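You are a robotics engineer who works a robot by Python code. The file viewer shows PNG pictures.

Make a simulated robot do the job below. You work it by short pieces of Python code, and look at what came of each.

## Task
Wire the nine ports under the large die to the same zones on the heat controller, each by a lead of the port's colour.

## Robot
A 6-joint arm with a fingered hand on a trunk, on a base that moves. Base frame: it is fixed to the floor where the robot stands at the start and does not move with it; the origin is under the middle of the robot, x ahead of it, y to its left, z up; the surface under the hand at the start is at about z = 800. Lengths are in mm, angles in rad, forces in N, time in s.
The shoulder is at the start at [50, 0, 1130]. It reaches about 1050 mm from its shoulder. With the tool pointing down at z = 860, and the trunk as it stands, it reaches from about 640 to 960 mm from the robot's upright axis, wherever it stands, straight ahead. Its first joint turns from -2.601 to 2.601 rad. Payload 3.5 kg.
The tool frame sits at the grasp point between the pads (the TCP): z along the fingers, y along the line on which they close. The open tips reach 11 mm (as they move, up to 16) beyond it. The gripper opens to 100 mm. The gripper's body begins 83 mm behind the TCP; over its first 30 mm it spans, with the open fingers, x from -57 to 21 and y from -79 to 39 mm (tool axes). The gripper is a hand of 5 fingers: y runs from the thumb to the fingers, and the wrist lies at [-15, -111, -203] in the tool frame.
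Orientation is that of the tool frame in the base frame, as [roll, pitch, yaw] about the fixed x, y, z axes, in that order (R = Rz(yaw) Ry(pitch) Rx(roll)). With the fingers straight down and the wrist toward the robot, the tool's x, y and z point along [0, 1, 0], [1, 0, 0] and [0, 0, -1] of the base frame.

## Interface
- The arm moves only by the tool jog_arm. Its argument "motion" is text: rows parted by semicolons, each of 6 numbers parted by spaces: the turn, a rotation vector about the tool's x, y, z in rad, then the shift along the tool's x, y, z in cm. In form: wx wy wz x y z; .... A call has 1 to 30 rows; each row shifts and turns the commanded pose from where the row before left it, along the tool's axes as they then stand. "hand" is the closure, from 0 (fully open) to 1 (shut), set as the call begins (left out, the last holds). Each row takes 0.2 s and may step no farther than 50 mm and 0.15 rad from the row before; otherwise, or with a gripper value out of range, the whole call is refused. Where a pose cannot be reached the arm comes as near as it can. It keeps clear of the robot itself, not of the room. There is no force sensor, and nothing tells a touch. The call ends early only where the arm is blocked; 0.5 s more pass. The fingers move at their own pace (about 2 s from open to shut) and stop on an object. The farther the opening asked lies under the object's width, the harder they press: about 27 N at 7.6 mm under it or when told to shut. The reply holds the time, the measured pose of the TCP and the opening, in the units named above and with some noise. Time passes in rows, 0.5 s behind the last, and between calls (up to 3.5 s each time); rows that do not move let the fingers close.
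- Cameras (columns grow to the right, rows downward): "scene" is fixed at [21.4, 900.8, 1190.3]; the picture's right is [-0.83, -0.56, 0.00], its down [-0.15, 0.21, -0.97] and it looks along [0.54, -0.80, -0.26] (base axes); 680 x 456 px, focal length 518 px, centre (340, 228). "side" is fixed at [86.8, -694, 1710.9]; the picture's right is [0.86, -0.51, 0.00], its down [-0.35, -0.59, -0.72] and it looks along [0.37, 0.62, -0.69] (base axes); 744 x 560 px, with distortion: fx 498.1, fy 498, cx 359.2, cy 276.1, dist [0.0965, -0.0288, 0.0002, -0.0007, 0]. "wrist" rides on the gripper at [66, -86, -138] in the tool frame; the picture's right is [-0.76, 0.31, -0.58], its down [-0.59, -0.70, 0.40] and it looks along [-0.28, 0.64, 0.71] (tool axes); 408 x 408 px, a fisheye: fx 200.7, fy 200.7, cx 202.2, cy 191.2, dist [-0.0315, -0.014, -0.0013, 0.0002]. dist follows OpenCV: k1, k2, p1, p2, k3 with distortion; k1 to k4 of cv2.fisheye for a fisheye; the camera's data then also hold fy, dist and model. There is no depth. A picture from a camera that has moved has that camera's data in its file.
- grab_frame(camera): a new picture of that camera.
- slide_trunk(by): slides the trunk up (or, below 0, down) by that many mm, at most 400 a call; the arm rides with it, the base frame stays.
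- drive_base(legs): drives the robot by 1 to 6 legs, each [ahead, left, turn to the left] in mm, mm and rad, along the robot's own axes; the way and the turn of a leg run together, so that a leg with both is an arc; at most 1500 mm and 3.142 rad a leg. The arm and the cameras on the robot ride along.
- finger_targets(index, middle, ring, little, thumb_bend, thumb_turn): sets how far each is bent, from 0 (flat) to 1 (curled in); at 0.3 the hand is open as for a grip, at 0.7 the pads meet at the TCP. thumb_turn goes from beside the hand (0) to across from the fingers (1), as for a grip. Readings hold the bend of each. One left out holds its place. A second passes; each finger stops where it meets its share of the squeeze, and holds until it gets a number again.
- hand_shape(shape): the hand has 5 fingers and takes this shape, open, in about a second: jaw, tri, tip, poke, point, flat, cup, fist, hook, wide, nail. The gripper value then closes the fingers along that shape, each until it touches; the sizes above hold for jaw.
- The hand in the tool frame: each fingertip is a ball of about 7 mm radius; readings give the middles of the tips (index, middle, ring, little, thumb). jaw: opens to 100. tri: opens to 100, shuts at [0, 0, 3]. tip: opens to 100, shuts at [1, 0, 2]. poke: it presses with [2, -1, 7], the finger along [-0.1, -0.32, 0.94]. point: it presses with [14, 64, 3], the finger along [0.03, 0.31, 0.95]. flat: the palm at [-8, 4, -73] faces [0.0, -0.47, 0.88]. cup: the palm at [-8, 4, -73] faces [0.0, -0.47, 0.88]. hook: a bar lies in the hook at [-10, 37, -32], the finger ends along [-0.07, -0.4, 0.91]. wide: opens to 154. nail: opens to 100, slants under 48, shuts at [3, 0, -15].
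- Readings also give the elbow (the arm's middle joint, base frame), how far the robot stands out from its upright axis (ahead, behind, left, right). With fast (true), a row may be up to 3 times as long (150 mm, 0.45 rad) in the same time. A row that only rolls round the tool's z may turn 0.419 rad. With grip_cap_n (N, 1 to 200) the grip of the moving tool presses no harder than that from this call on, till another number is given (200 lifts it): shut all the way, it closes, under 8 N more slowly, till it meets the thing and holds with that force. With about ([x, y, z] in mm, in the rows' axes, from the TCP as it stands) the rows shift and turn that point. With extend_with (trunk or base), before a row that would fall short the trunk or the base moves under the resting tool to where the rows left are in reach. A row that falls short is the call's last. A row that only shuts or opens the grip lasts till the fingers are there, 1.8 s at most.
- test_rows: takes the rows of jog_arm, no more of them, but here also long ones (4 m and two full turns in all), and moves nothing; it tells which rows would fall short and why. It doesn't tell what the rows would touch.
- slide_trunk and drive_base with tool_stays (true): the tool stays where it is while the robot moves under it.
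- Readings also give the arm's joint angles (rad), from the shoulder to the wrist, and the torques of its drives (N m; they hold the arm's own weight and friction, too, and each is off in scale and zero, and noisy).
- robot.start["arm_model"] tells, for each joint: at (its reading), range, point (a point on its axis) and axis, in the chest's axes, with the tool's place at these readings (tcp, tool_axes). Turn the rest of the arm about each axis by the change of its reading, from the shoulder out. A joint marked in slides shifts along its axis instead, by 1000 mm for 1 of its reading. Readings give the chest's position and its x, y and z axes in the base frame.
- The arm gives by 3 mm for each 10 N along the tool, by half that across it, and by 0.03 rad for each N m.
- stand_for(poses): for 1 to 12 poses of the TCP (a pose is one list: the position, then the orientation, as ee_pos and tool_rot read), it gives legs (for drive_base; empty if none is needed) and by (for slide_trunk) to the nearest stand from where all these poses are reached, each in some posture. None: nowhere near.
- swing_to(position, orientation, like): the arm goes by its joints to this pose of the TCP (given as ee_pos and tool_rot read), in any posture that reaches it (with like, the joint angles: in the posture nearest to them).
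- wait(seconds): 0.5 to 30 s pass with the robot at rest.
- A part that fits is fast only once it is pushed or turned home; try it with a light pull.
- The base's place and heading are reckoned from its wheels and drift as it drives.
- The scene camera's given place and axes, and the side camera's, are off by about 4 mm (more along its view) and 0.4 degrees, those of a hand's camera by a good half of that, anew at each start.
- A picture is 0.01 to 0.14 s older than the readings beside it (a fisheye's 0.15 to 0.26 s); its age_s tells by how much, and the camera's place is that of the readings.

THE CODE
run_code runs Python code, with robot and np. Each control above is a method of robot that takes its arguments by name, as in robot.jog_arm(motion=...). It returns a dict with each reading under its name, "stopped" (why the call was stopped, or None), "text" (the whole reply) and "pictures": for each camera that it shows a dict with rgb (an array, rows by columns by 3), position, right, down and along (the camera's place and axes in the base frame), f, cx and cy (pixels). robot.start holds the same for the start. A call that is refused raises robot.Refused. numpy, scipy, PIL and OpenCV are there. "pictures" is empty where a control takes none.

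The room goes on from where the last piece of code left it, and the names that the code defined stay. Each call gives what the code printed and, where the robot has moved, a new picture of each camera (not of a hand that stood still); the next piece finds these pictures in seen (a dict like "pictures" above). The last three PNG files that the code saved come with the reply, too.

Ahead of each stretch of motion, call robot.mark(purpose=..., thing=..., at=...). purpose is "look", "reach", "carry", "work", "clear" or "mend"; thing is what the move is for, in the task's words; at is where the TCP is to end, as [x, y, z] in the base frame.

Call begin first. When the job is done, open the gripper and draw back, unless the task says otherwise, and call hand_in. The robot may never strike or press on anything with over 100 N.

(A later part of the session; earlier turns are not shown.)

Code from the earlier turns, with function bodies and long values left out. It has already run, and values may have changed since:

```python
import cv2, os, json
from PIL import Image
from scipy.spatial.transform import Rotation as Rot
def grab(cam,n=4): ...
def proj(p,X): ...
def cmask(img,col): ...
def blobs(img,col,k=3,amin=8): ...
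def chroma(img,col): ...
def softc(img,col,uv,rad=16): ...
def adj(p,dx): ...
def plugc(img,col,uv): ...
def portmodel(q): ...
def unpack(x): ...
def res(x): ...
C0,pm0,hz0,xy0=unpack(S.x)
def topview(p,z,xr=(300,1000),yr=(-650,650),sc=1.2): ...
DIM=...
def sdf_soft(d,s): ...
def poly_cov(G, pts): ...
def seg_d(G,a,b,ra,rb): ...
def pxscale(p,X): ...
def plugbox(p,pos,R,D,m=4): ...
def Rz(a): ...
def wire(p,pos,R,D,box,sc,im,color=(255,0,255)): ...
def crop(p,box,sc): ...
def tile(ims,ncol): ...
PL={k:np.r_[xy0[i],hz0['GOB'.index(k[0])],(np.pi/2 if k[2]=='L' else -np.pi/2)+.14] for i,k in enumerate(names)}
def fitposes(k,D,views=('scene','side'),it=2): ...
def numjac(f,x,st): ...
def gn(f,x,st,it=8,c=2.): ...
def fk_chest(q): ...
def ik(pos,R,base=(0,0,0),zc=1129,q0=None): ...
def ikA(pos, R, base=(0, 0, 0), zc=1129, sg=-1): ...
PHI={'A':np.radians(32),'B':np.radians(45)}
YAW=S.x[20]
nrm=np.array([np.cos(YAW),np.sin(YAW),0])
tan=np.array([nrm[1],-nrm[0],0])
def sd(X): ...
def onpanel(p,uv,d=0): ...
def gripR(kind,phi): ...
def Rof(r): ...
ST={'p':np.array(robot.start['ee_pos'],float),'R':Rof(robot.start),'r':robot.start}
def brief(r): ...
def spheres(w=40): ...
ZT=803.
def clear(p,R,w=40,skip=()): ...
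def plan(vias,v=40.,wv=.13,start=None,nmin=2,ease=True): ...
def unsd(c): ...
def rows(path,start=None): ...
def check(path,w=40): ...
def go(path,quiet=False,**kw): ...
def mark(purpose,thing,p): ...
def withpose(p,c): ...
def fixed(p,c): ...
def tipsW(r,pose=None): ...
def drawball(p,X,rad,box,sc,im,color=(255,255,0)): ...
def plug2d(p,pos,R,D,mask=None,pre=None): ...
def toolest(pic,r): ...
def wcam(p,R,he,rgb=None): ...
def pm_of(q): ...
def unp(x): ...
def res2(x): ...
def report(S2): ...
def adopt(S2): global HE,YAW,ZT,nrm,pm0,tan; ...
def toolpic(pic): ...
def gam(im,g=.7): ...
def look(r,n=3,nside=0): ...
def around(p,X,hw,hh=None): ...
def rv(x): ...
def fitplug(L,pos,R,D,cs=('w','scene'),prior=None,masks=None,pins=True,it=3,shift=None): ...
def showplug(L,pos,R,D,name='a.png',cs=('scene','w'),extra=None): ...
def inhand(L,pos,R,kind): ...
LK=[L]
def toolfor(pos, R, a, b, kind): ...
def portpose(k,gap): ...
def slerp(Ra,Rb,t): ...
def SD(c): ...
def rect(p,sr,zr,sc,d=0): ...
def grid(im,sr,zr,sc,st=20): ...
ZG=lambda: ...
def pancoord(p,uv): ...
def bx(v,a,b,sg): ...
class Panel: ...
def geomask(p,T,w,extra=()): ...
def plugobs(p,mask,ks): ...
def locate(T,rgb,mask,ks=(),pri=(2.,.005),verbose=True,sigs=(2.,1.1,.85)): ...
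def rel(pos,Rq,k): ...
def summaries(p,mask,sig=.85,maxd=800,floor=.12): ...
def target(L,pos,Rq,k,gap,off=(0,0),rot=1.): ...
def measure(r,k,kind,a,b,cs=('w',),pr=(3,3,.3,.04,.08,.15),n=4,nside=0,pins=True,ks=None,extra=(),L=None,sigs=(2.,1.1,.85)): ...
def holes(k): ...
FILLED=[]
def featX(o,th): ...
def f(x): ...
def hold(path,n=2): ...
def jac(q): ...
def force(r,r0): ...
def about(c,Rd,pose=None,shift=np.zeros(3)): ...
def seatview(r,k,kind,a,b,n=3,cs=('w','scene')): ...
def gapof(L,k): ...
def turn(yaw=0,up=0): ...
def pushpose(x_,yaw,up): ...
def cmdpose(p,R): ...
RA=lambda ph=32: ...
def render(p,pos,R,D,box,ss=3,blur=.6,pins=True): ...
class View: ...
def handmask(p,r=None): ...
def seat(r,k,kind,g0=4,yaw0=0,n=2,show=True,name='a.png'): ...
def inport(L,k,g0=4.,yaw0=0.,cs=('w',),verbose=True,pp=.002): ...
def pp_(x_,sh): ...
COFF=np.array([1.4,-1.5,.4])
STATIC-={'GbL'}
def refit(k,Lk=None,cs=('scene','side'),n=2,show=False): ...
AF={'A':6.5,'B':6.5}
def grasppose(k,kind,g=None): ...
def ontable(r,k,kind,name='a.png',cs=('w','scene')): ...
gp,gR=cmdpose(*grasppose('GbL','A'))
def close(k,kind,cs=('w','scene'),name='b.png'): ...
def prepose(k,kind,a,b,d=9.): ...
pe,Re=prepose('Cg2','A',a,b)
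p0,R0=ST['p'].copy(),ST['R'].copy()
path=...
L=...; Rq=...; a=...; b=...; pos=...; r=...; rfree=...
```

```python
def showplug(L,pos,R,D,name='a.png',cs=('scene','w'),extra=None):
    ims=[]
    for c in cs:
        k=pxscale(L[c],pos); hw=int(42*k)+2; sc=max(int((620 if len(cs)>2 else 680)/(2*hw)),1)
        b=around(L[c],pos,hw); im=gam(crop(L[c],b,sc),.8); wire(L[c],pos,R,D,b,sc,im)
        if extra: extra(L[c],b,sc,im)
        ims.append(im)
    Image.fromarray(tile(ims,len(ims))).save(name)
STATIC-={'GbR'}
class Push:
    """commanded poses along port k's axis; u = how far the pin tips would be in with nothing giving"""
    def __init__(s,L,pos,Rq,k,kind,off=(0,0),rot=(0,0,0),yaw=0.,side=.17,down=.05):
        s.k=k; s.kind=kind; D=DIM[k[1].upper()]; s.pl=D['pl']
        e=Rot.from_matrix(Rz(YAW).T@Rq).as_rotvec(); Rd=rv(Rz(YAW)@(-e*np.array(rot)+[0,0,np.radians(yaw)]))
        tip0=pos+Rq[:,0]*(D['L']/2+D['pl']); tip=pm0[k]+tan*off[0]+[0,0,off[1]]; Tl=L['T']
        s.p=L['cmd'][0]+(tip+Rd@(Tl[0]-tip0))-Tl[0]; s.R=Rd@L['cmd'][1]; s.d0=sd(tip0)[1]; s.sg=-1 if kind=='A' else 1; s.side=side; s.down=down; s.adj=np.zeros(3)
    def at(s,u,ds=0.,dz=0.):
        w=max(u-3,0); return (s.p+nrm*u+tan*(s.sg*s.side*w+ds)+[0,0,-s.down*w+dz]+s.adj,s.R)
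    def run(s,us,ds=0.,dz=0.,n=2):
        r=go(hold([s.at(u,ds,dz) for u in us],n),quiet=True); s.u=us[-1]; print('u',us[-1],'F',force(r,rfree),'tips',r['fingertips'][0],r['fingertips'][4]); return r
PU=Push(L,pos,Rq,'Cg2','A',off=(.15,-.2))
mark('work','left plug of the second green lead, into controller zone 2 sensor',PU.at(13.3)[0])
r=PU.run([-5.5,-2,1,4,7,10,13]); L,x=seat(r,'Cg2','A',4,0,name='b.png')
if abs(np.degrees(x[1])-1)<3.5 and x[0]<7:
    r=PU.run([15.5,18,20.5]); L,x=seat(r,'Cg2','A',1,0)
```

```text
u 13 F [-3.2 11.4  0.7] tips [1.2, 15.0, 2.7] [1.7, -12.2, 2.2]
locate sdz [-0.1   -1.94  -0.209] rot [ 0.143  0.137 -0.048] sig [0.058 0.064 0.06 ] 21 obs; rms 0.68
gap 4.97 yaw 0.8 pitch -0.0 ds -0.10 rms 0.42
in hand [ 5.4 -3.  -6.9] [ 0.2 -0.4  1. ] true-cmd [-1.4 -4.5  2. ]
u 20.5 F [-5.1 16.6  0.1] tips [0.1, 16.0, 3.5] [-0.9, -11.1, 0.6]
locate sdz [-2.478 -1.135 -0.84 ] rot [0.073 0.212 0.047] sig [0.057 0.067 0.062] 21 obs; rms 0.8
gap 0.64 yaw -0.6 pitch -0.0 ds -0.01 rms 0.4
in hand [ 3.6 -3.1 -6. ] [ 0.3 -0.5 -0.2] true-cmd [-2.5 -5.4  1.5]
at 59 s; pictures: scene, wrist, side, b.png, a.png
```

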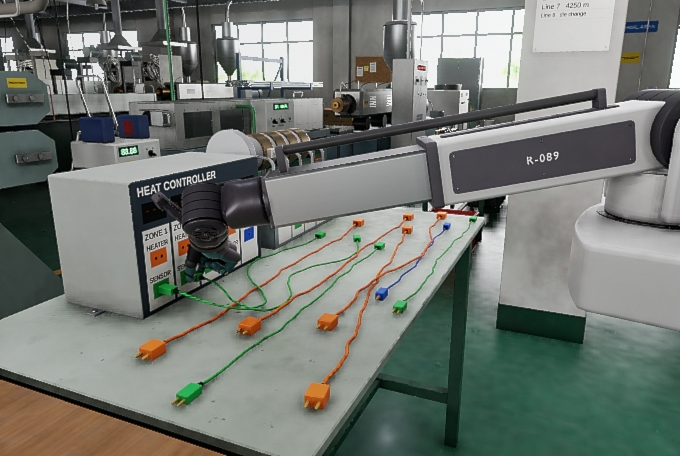

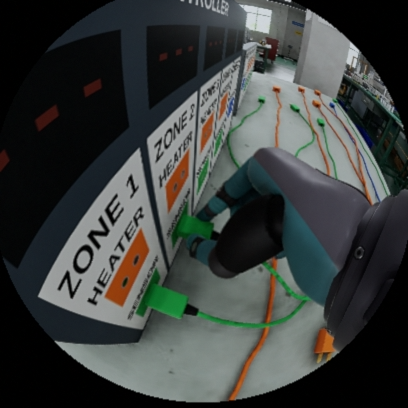

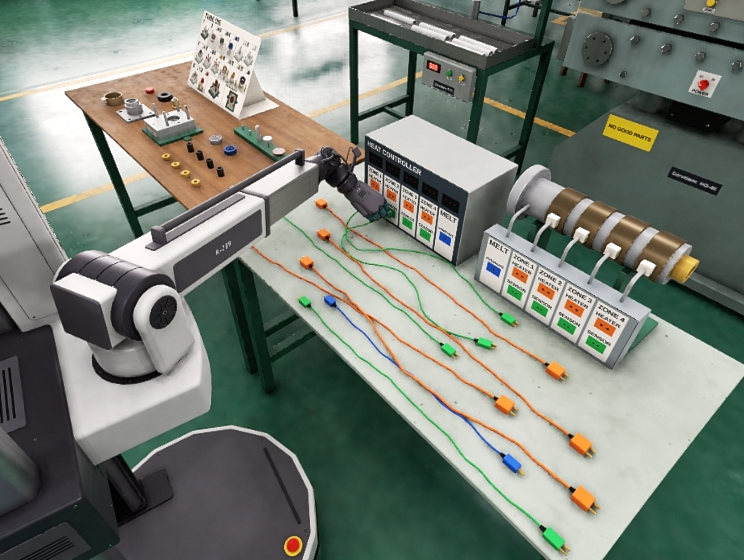

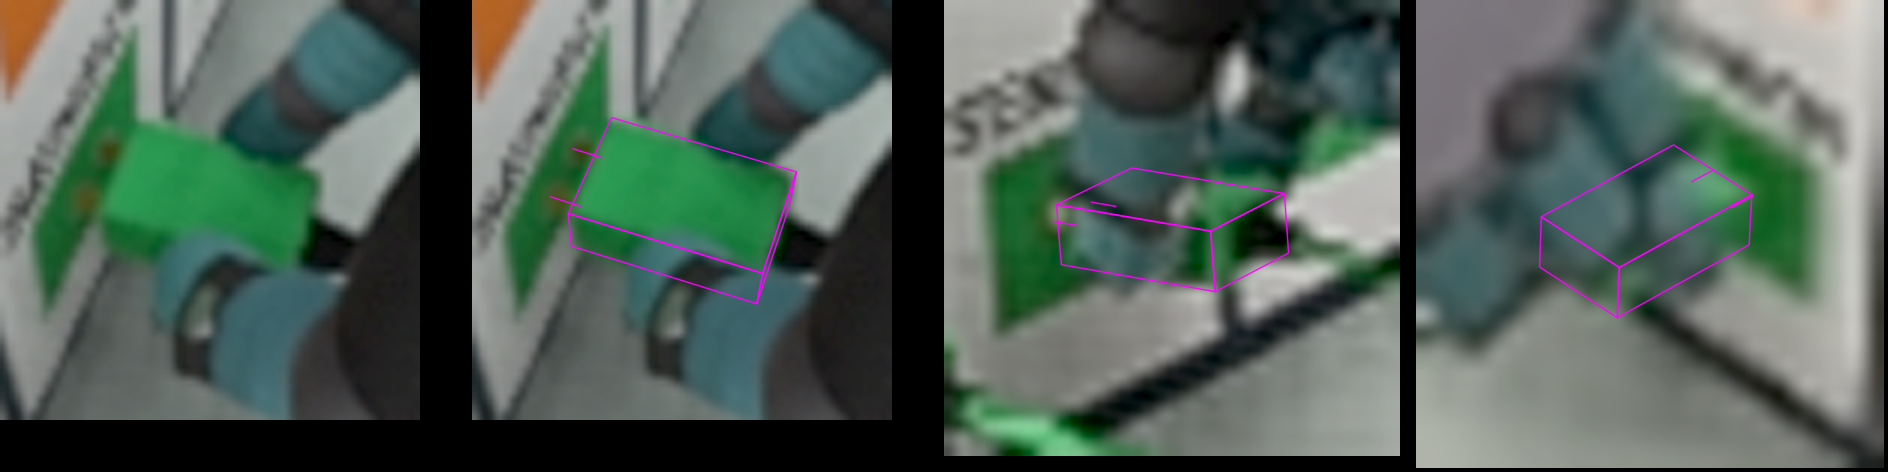

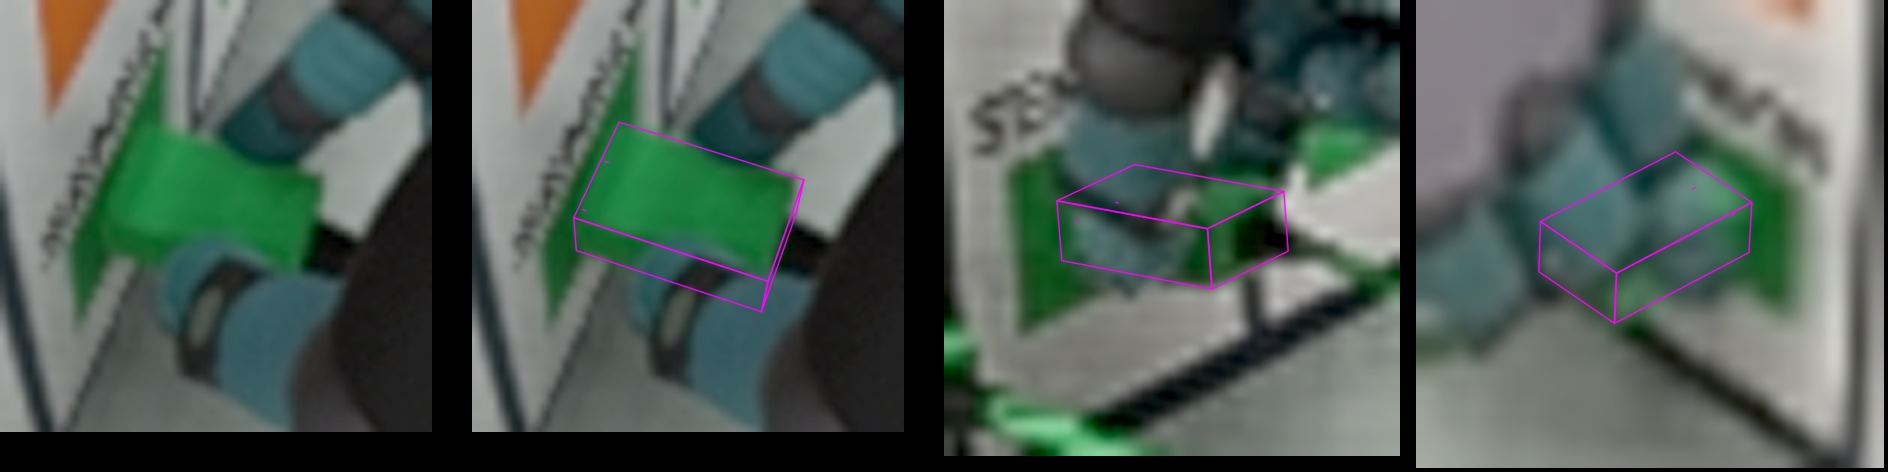

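```python
inport(L,'Cg1',0.5)
r=PU.run([22.3],n=1); L,x=seat(r,'Cg2','A',.5,0,name='b.png')
r=PU.run([18,14,10.5]); L,x=seat(r,'Cg2','A',.5,0); inport(L,'Cg1',0.5)
```

```text
gap 0.19 yaw -0.9 pitch 0.0 ds -0.43 rms 0.4
u 22.3 F [-5.1 18.  -1.9] tips [-0.3, 16.9, 2.9] [-1.1, -10.2, 1.6]
locate sdz [ 0.492 -0.682 -1.023] rot [0.048 0.149 0.024] sig [0.061 0.069 0.062] 20 obs; rms 0.62
gap 0.42 yaw 0.1 pitch -0.0 ds -0.01 rms 0.41
in hand [ 3.1 -3.8 -5.9] [ 0.3 -0.4  0.5] true-cmd [-3.7 -5.4  1.4]
u 10.5 F [-1.8 -5.7 -2. ] tips [0.4, 15.7, 3.3] [1.2, -11.0, 1.7]
locate sdz [-0.361 -0.581 -0.47 ] rot [ 0.068  0.072 -0.092] sig [0.059 0.065 0.059] 21 obs; rms 0.65
gap 0.63 yaw -0.5 pitch -0.1 ds -0.08 rms 0.44
in hand [ 5.5 -3.5 -4.9] [ 0.3 -0.1 -0.6] true-cmd [ 5.  -1.9 -0.1]
gap 0.07 yaw -0.7 pitch 0.1 ds -0.49 rms 0.42
at 61 s; pictures: scene, wrist, side, b.png, a.png
```

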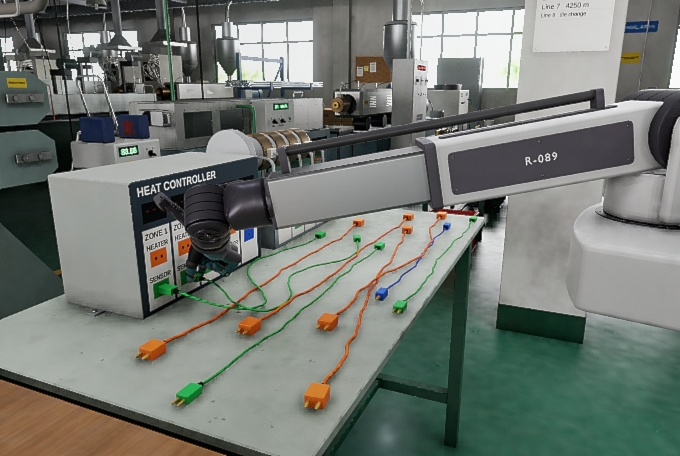

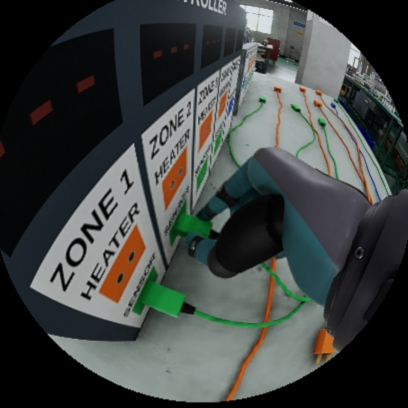

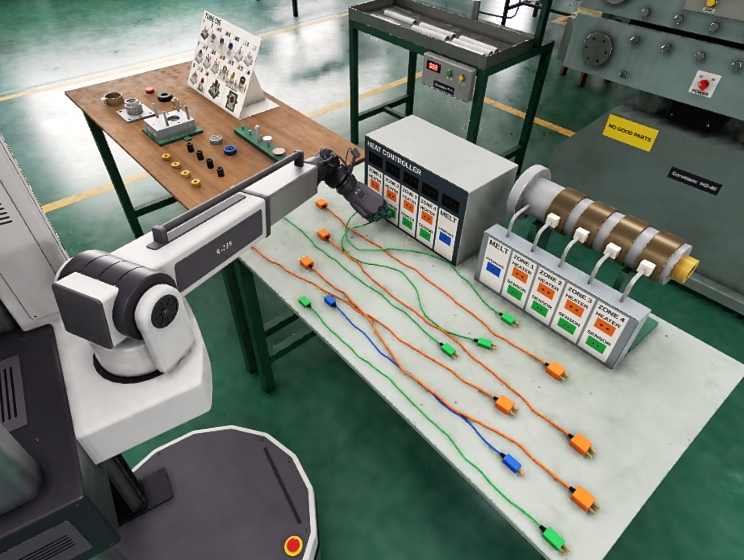

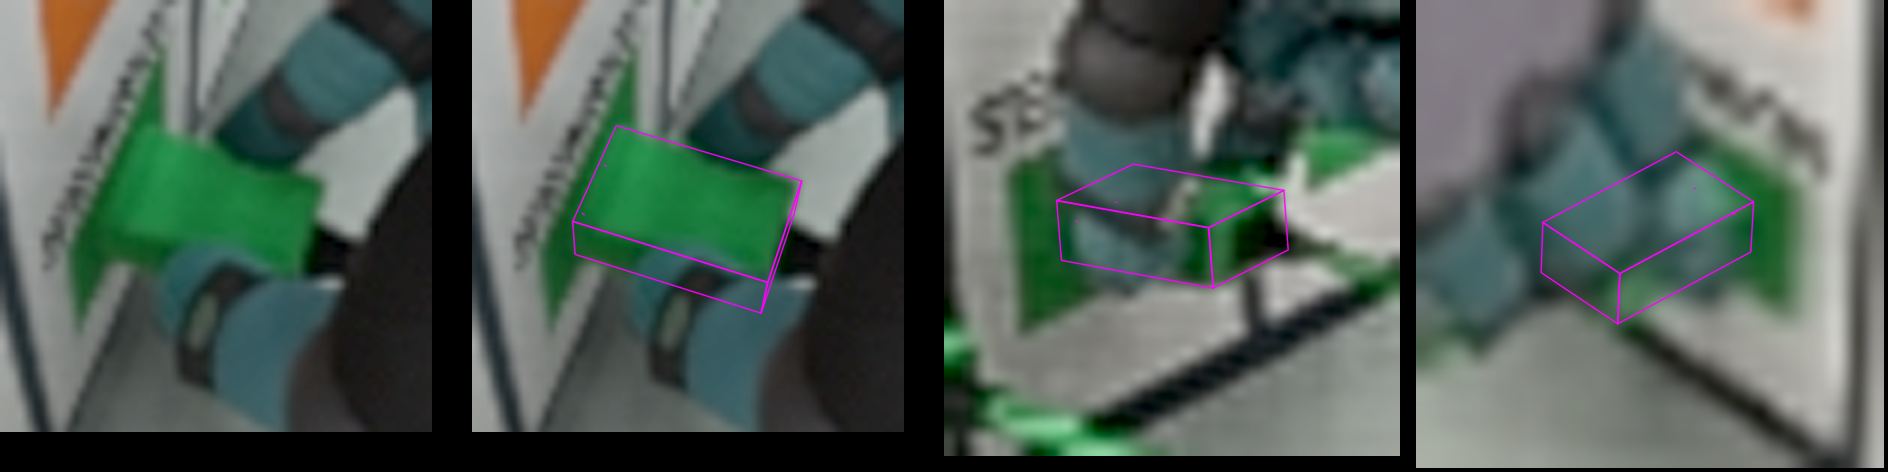

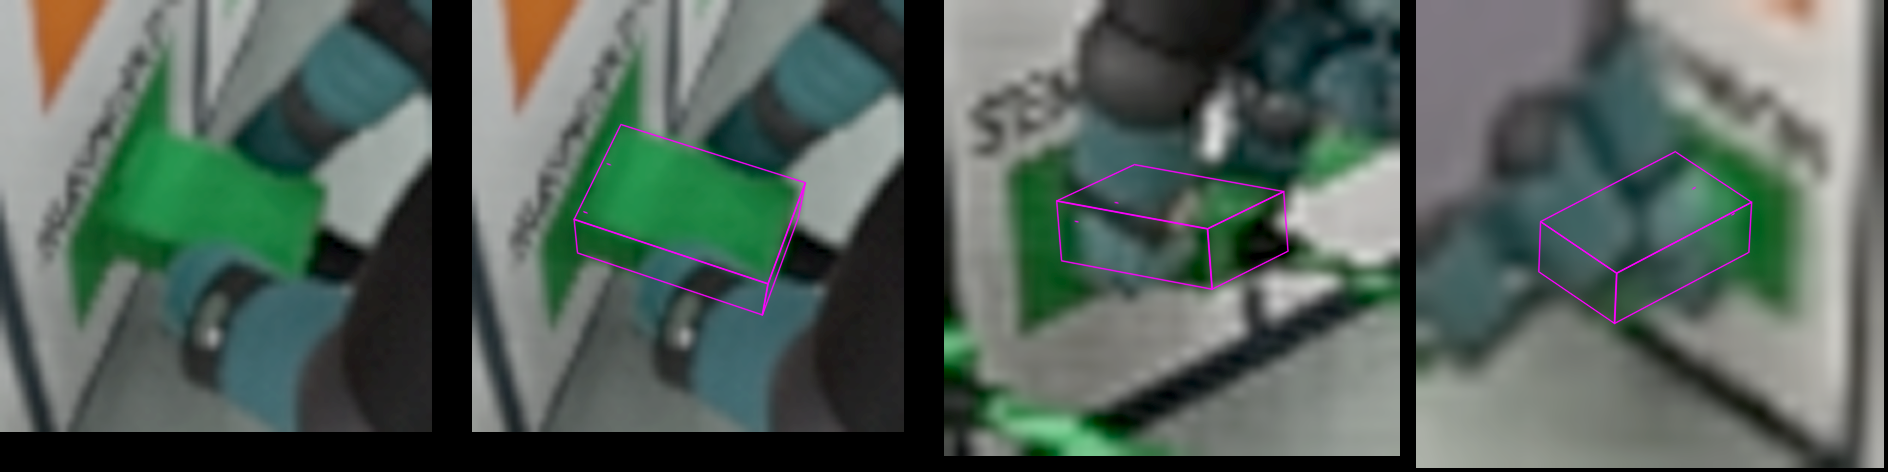

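```python
COFF=np.array([1.2,-3.2,.3])
def top(name='c.png',c='side',p=None,sr=(-270,970),dr=(-60,440),sc=1.5,z=None):
    p=p or fixed(grab(c,2),c); s_=np.arange(sr[0],sr[1],1/sc); d=np.arange(dr[0],dr[1],1/sc); Sg,Dg=np.meshgrid(s_,d)
    uv=proj(p,SD(np.stack([Sg,Dg,np.full_like(Sg,z or ZT+4)],-1))).astype(np.float32)-.5; im=cv2.remap(p['rgb'],uv[...,0],uv[...,1],cv2.INTER_CUBIC)
    for s0 in range(int(np.ceil(sr[0]/100))*100,sr[1],100):
        for d0 in range(0,dr[1],100): cv2.drawMarker(im,(int((s0-sr[0])*sc),int((d0-dr[0])*sc)),(90,90,200),cv2.MARKER_CROSS,7)
        cv2.putText(im,str(s0),(int((s0-sr[0])*sc)-10,im.shape[0]-6),0,.45,(255,255,0))
    for d0 in range(0,dr[1],100): cv2.putText(im,str(d0),(2,int((d0-dr[0])*sc)+4),0,.45,(255,255,0))
    if name: Image.fromarray(im).save(name)
    return im
def release(thing,hand=.66):
    FILLED.append(PU.k); mark('clear',thing,ST['p']-nrm*20+[0,0,30])
    return go([PU.at(12.8),PU.at(13.2),PU.at(13.2)],hand=hand,quiet=True)
refit('GcL'); STATIC-={'GcL','GcR','ObL'}
release('left plug of the second green lead')
gp,gR=cmdpose(*grasppose('GcL','A')); c0=sd(ST['p'])
mark('reach','left plug of the third green lead',gp)
path=plan([(SD(c0+[-4,20,34]),slerp(ST['R'],gR,.05)),(SD([-85,165,900]),slerp(ST['R'],gR,.7)),(gp+[0,0,28],gR),(gp,gR)],v=36)
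if check(path,36):
    r=go(hold(path,1)); L,a,b=ontable(r,'GcL','A'); top()
```

```text
GcL moved [ 0.2 -0. ] 0.4 now [-200.6  224.2  805.5] 89.3
16 rows; clearance {'ctl': (20.6, 4, 0), 'table': (1.5, 0, 15)} every row is in reach
t 65.4 stopped None ee [508.4, 515.7, 812.1] w 34.3 q [-0.787, 1.281, 0.0, 0.07, 0.03, -0.435, 0.803] chest [-1.5, 1.5, 1130.3]
  tips [[0.6, 23.8, 3.7], [-8.9, -11.9, -31.9], [-23.2, -16.3, -41.0], [-33.6, -15.4, -49.5], [1.1, -24.2, 2.6]] bend [0.55, 0.91, 0.94, 0.96, 0.56, 1.0] tau [-0.18, 12.58, 0.94, -5.64, 0.05, 0.26, 0.08]
  meas-cmd [-1.4 -2.6  1.4] rot deg [-0.2  -0.   -0.06]
plug in grip frame [ 4.1  1.2 -5.5] [ 0.  -0.  -0.2] | free depth [ 4.1  1.2 -5.5]
at 65 s; pictures: scene, wrist, side, a.png, c.png
```

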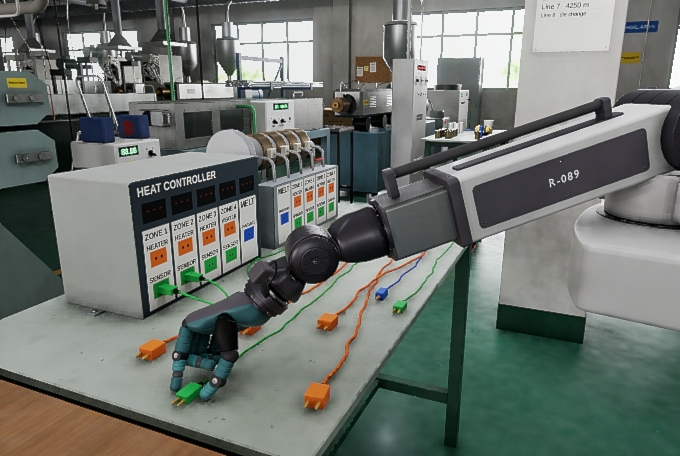

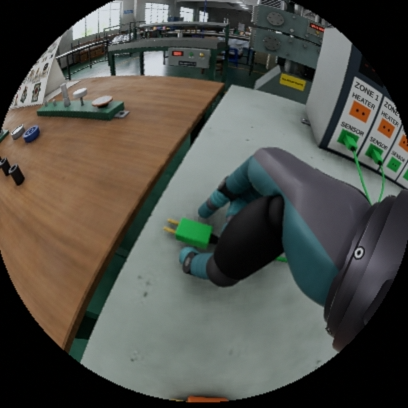

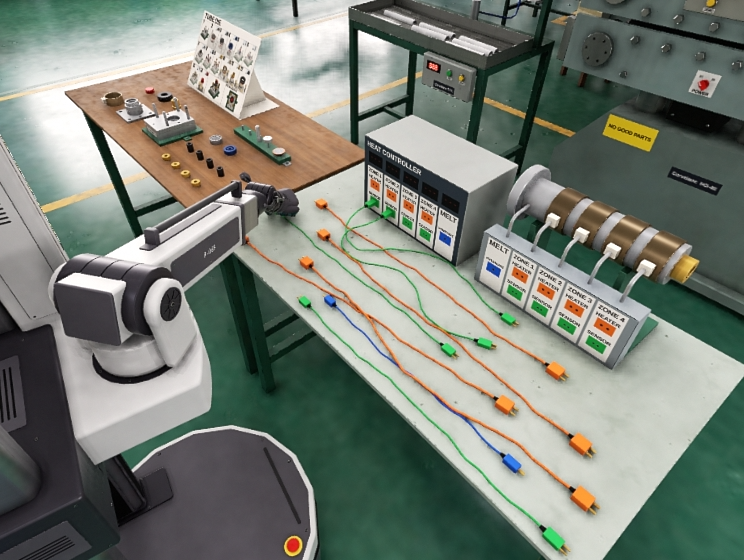

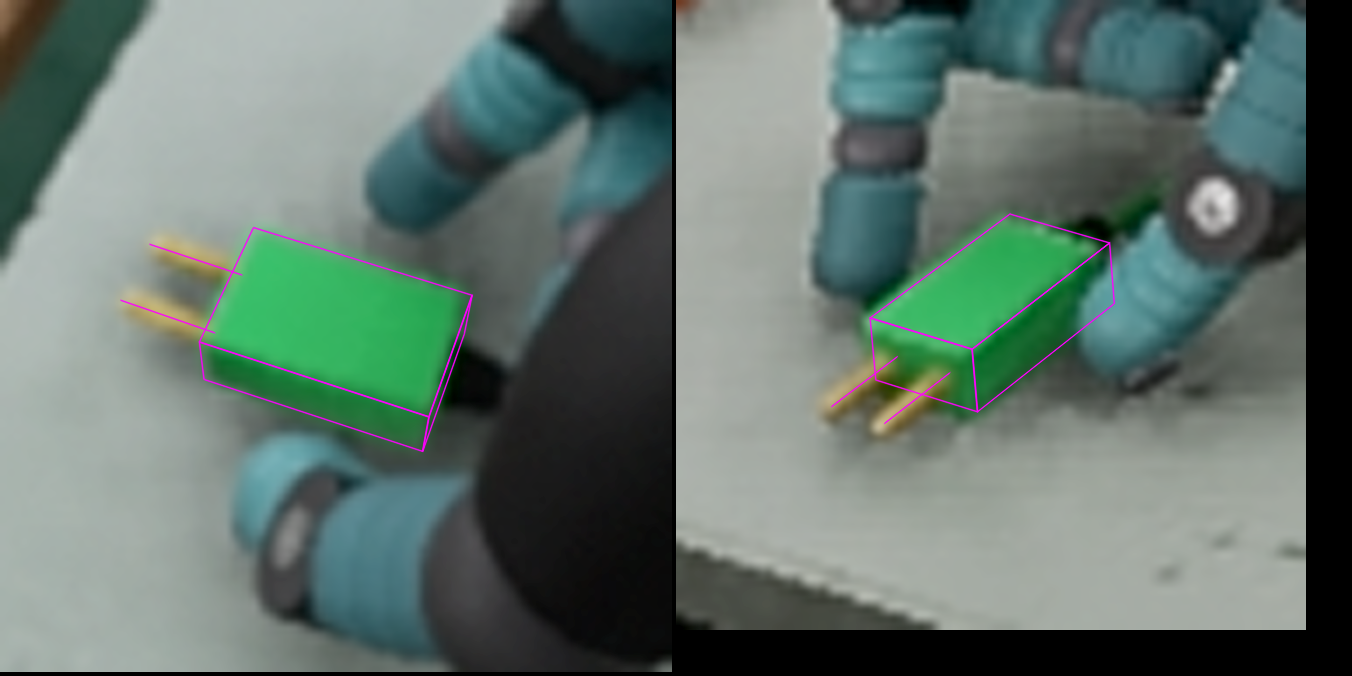

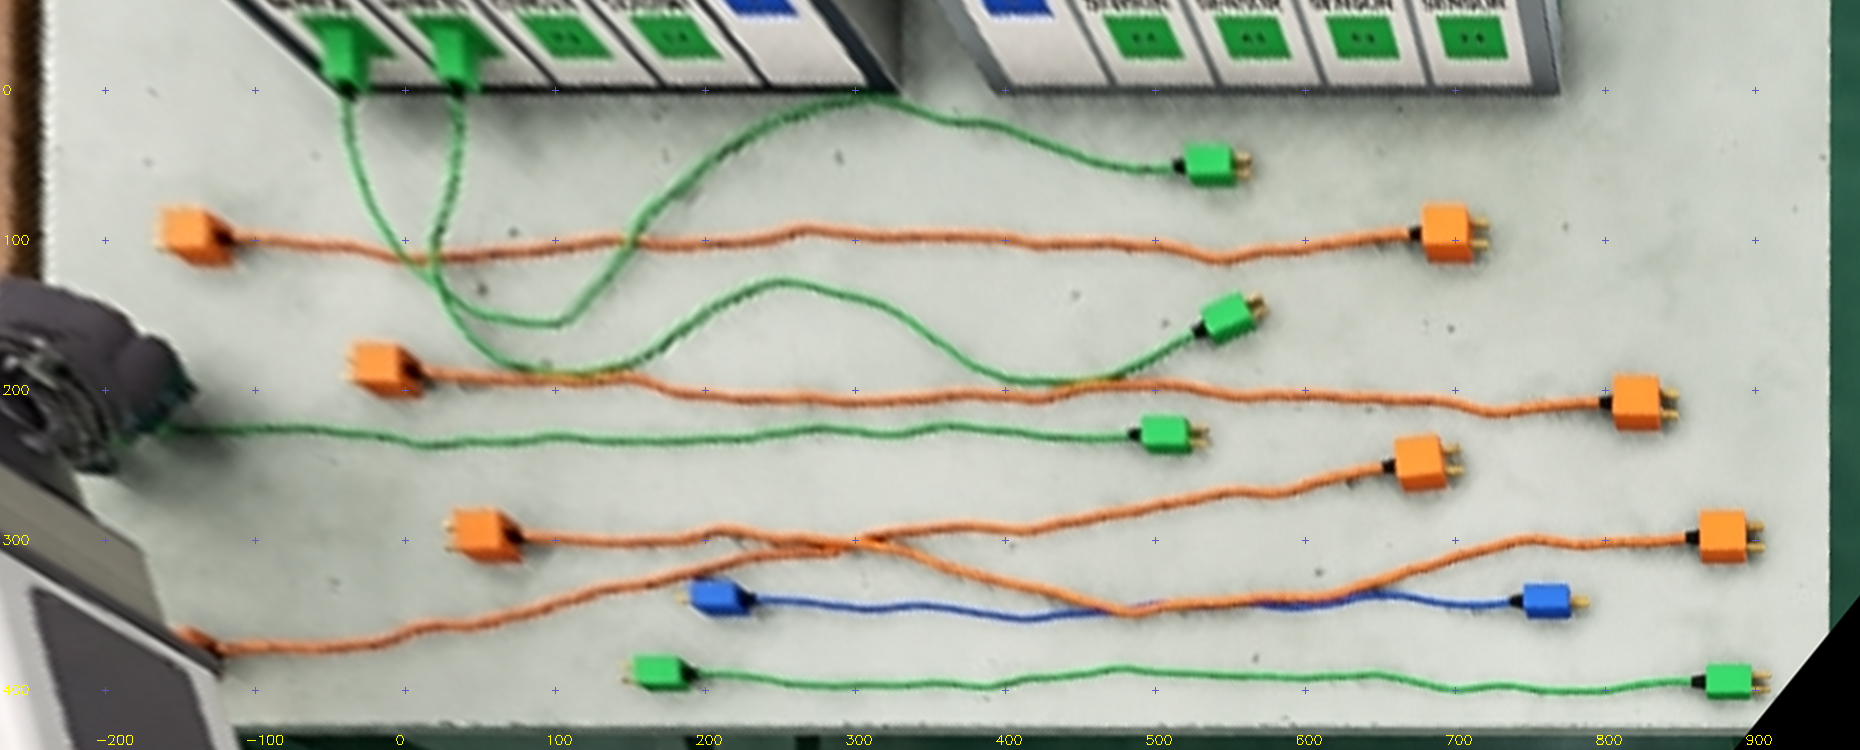

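```python
def close(k,kind,a=None,cs=('w','scene'),name='b.png',lt=None):
    G=ST['R']@gripR(kind,PHI[kind]).T; sh=np.zeros(3)
    if a is not None:
        sh=G[:,0]*(a[0]-AF[kind])+G[:,1]*(a[1]-((0. if kind=='A' else 0.) if lt is None else lt)); sh=sh*(np.linalg.norm(sh)>1.5)
    r=go([(ST['p']+sh,ST['R'])]*3 if sh.any() else [(ST['p'],ST['R'])]*2,hand=1.,quiet=True); print('closed w',r['width'],r['fingertips'][0],r['fingertips'][4])
    L,a,b=ontable(r,k,kind,name=name,cs=cs); return r,L,a,b
def arrive(path,k,kind,a,b,cs=('w','scene'),pr=(3,3,.1,.005,.01,.15)):
    global rfree
    r=go(hold(path),quiet=True); rfree=r; D=DIM[k[1].upper()]; print('w',r['width'],'tips',r['fingertips'][0],r['fingertips'][4],'q',r['joint angles'])
    L,pos,Rq,a,b=measure(r,k,kind,a,b,cs=('w',),n=2,nside=2,pr=pr)
    pos2,Rq2,x,sg=fitplug(L,pos,Rq,D,cs=cs,prior=[3,3,3,.05,.1,.1]); print('free:',rel(pos2,Rq2,k),sg); L['free']=(pos2,Rq2)
    print('true-cmd',L['T'][0]-ST['p']); showplug(L,pos,Rq,D,cs=('w','scene','side'),extra=holes(k)); return r,L,pos,Rq,a,b
r,L,a,b=close('GcL','A',a)
pe,Re=prepose('Cg3','A',a,b); p0,R0=ST['p'].copy(),ST['R'].copy()
mark('carry','left plug of the third green lead, to controller zone 3 sensor',pe)
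path=plan([(p0+[0,0,25]+tan*6,R0),(SD([-70,210,915]),slerp(R0,Re,.3)),(SD([105,125,900]),slerp(R0,Re,.85)),(pe-nrm*14+[0,0,2],Re),(pe,Re)],v=34)
if r['fingertips'][0][1]-r['fingertips'][4][1]>24 and check(path,18):
    r,L,pos,Rq,a,b=arrive(path,'Cg3','A',a,b)
```

```text
closed w 19.1 [0.3, 17.3, 3.7] [1.9, -15.9, 1.8]
plug in grip frame [ 7.1  0.  -5.5] [ 0.  -0.   0.3] | free depth [ 7.1  0.  -5.5]
17 rows; clearance {'ctl': (36.0, 4, 16), 'table': (17.7, 0, 0)} would fall short: row 5, 6 (row 5: joint 3 at its end (1 is at the shoulder); short by 7.0 mm and 0.017 rad; another posture of the arm reaches the last pose; with extend_with the robot looks for a place from which the rows are in reach)
at 67 s; pictures: scene, wrist, side, b.png
```

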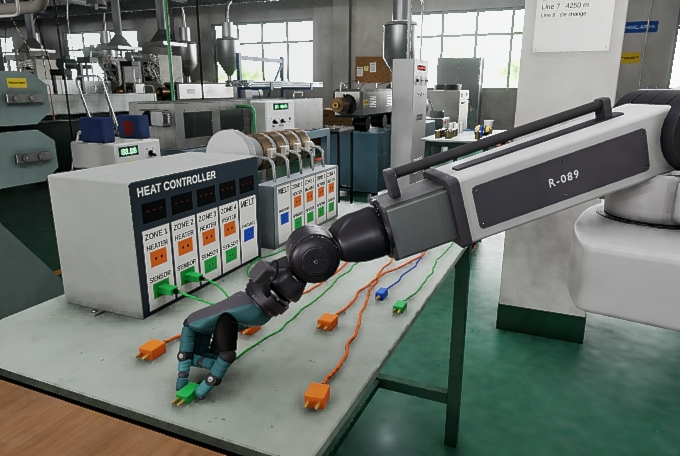

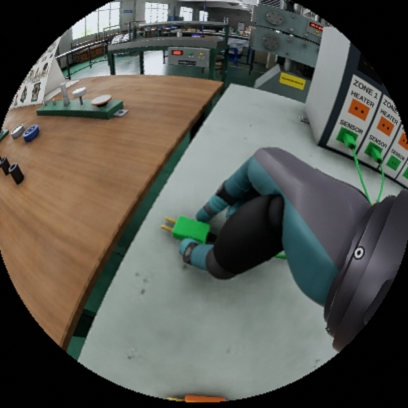

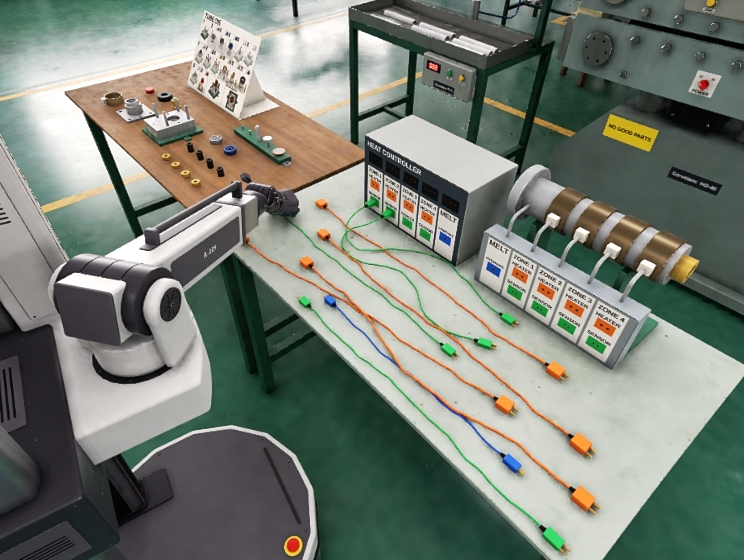

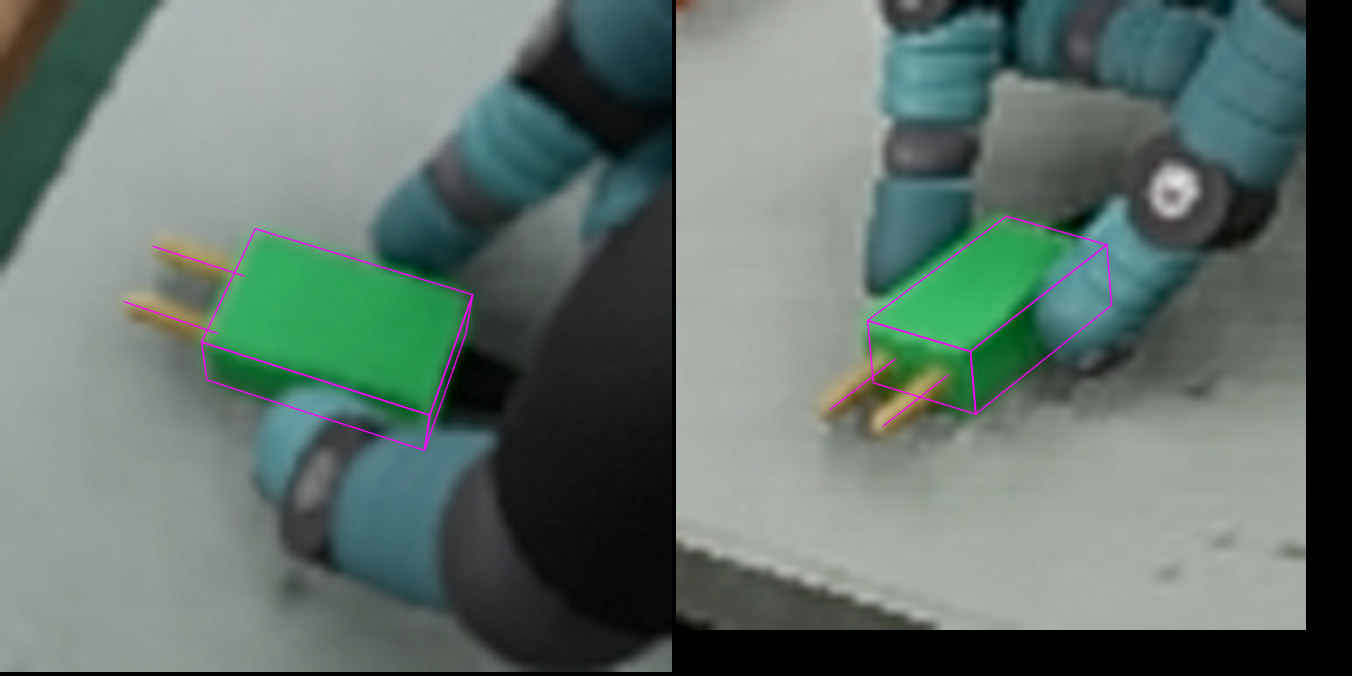

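```python
path=[(p0,R0)]+plan([(p0+[0,0,25]+tan*6,R0),(SD([-80,178,905]),slerp(R0,Re,.42)),(SD([105,115,900]),slerp(R0,Re,.9)),(pe-nrm*14+[0,0,2],Re),(pe,Re)],v=34)
if check(path,18):
    r,L,pos,Rq,a,b=arrive(path,'Cg3','A',a,b)
```

```text
18 rows; clearance {'ctl': (36.0, 4, 17), 'table': (1.5, 0, 0)} every row is in reach
w 17.0 tips [0.9, 14.7, 3.6] [1.9, -14.8, 1.7] q [-0.503, 1.381, 0.0, 0.162, -0.867, -1.215, 2.36]
locate sdz [-0.258 -1.236  0.007] rot [ 0.169  0.08  -0.033] sig [0.055 0.049 0.057] 28 obs; rms 0.55
in hand [ 7.57 -1.64 -5.49] [ 0.1 -0.1  1.8] sig [0.07 0.12 0.1  0.   0.01 0.01]
pin tip ds 1.23 d 7.93 dz 2.32; roll/pitch/yaw [ 0.2 -0.2  1.3]
free: pin tip ds 1.06 d 7.98 dz 2.59; roll/pitch/yaw [ 1.1 -0.4  1.5] [0.122 0.232 0.359 0.016 0.013 0.008]
true-cmd [ 1.846 -3.267  2.485]
at 71 s; pictures: scene, wrist, side, a.png
```

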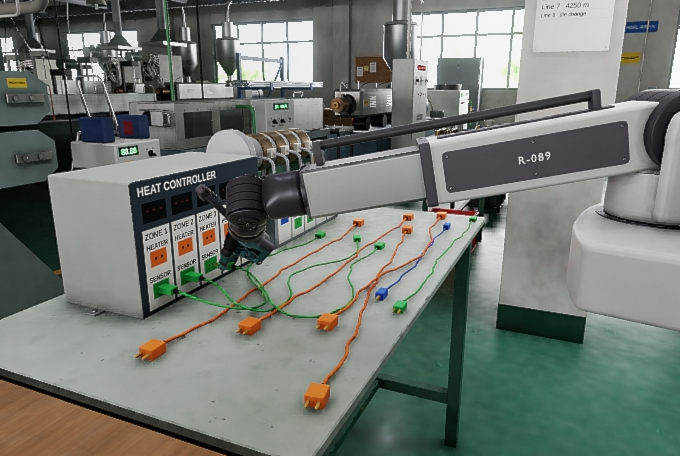

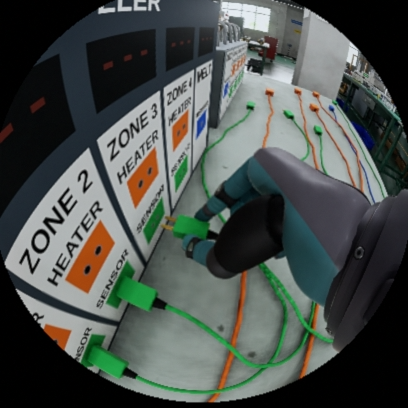

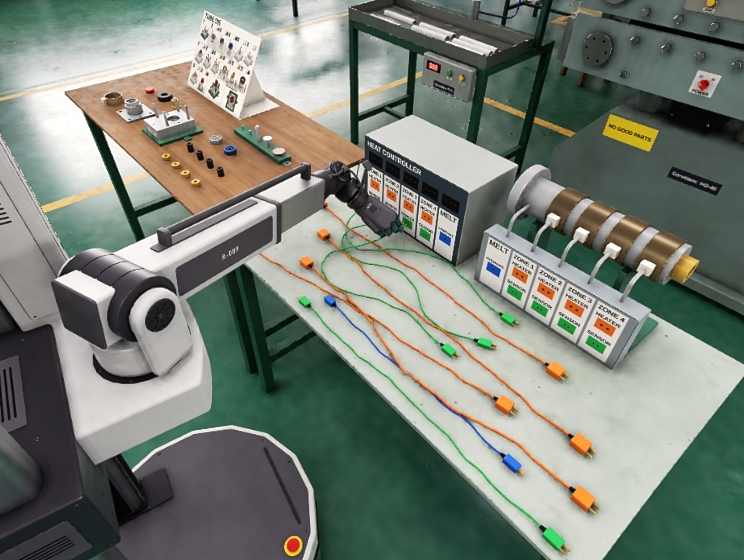

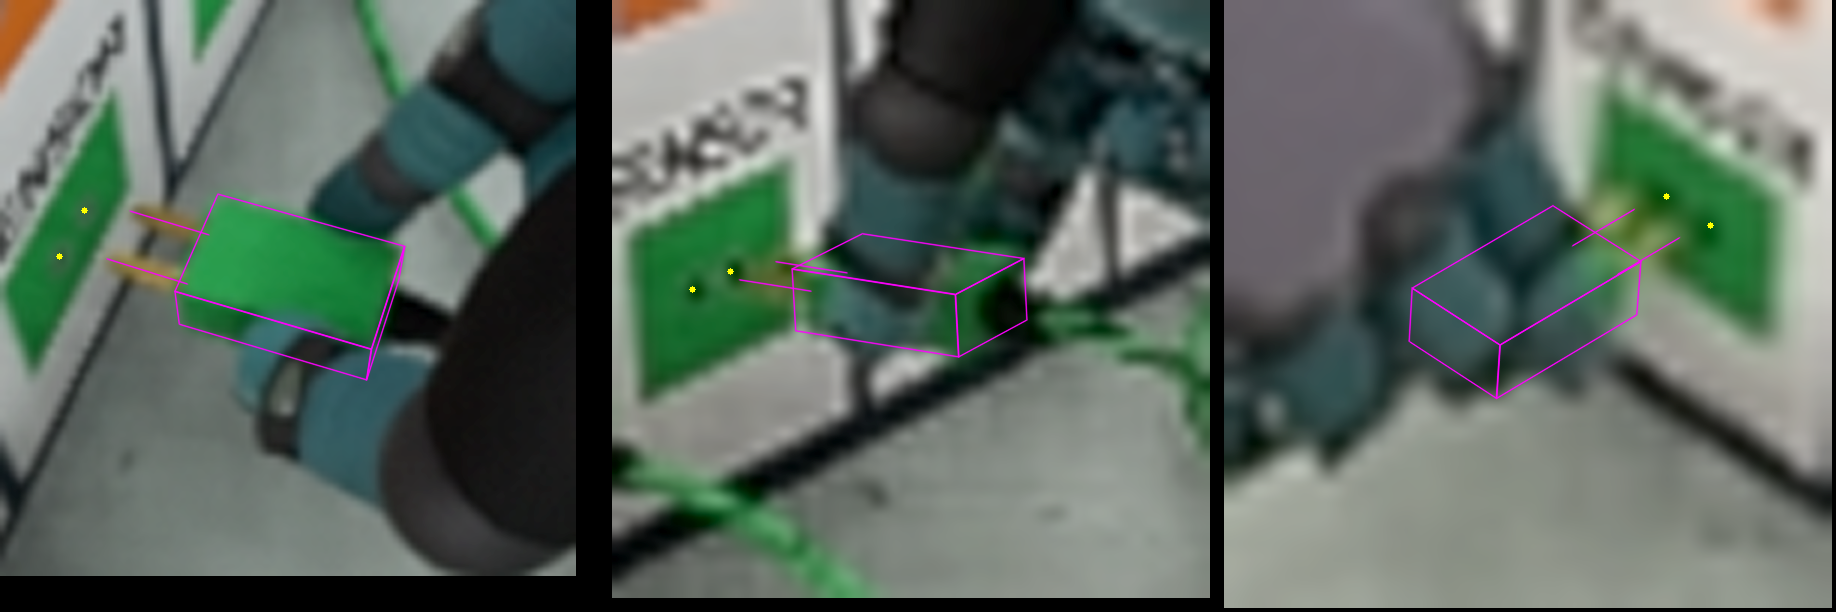

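```python
def lineup(L,pos,Rq,k,kind,a,b,yaw=-1.,rot=(0,0,1),tol=1.6,pr=(1,1,.1,.005,.01,.05),side=.17,down=.05):
    """step to 2.5 mm before the holes, look again, and return the push"""
    global rfree
    PU=Push(L,pos,Rq,k,kind,rot=rot,yaw=yaw); u0=-PU.d0
    r=go(hold([PU.at(u) for u in (u0*.4-1.5,-2.5)]),quiet=True); rfree=r
    L,pos,Rq,a,b=measure(r,k,kind,a,b,cs=('w',),n=2,pr=pr); e=sd(pos+Rq[:,0]*(DIM[k[1].upper()]['L']/2+DIM[k[1].upper()]['pl']))-sd(pm0[k])
    print('true-cmd',L['T'][0]-ST['p'])
    return Push(L,pos,Rq,k,kind,side=side,down=down),L,e,a,b
def press(PU,e,name='b.png'):
    k,kind=PU.k,PU.kind
    first=[-1.5] if np.hypot(e[0],e[2])>.8 else []
    r=PU.run(first+[1,4,7,10,13]); L,x=seat(r,k,kind,4,0,name=name); yw=np.degrees(x[1])
    if x[0]>8 or abs(yw)>4.5: print('STOP'); return r,L,x,False
    ds=-np.clip(yw,-3,3)*.35
    r=PU.run([16,19,22],ds=ds); L,x=seat(r,k,kind,1,0,name=name)
    if x[0]>1.2: print('NOT HOME'); return r,L,x,False
    r=PU.run([18,14,10.5],ds=ds); L,x=seat(r,k,kind,.5,0); PU.adj=PU.adj+tan*ds
    return r,L,x,x[0]<1.2
mark('work','left plug of the third green lead, into controller zone 3 sensor',pm0['Cg3']-nrm*22+[0,0,5])
PU,L,e,a,b=lineup(L,pos,Rq,'Cg3','A',a,b)
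if np.hypot(e[0],e[2])<3: r,L,x,ok=press(PU,e); print(ok)
```

```text
locate sdz [ 0.106 -0.314  0.447] rot [0.16  0.128 0.091] sig [0.054 0.05  0.057] 28 obs; rms 0.81
in hand [ 6.8  -1.25 -5.49] [ 0.2 -0.3  0.8] sig [0.08 0.12 0.1  0.   0.01 0.01]
pin tip ds -1.17 d 4.06 dz -0.13; roll/pitch/yaw [ 0.2 -0.5 -1.7]
true-cmd [ 0.855 -2.392  2.241]
u 13 F [-1.5 11.7 -1.4] tips [0.9, 14.7, 3.6] [0.8, -11.2, 2.4]
locate sdz [ 0.465 -1.381 -1.015] rot [ 0.121  0.192 -0.099] sig [0.052 0.057 0.056] 22 obs; rms 0.8
gap 5.45 yaw -3.4 pitch -0.1 ds -0.12 rms 0.45
in hand [ 4.7 -1.8 -4.4] [ 0.1 -0.  -0.7] true-cmd [-2.  -3.4  1.8]
u 22 F [-1.8 18.  -4.4] tips [0.0, 16.2, 3.7] [-0.2, -9.7, 1.1]
locate sdz [-0.048  0.256 -0.529] rot [-0.089  0.111 -0.057] sig [0.056 0.058 0.062] 20 obs; rms 0.69
gap 0.66 yaw -0.3 pitch -0.0 ds -0.10 rms 0.4
in hand [ 2.9 -3.1 -4.9] [ 0.1 -0.1  2.5] true-cmd [-4.2 -4.4  2.8]
u 10.5 F [ 1.6 -3.3 -1.7] tips [1.0, 14.5, 2.9] [0.8, -12.4, 1.6]
locate sdz [-0.769 -0.775 -0.047] rot [0.075 0.129 0.046] sig [0.055 0.057 0.057] 21 obs; rms 0.58
gap 0.72 yaw -0.9 pitch -0.1 ds -0.06 rms 0.48
in hand [ 5.1 -2.  -4.3] [0.1 0.2 1.4] true-cmd [ 4.6 -1.7  1.6]
True
at 76 s; pictures: scene, wrist, side, b.png, a.png
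```

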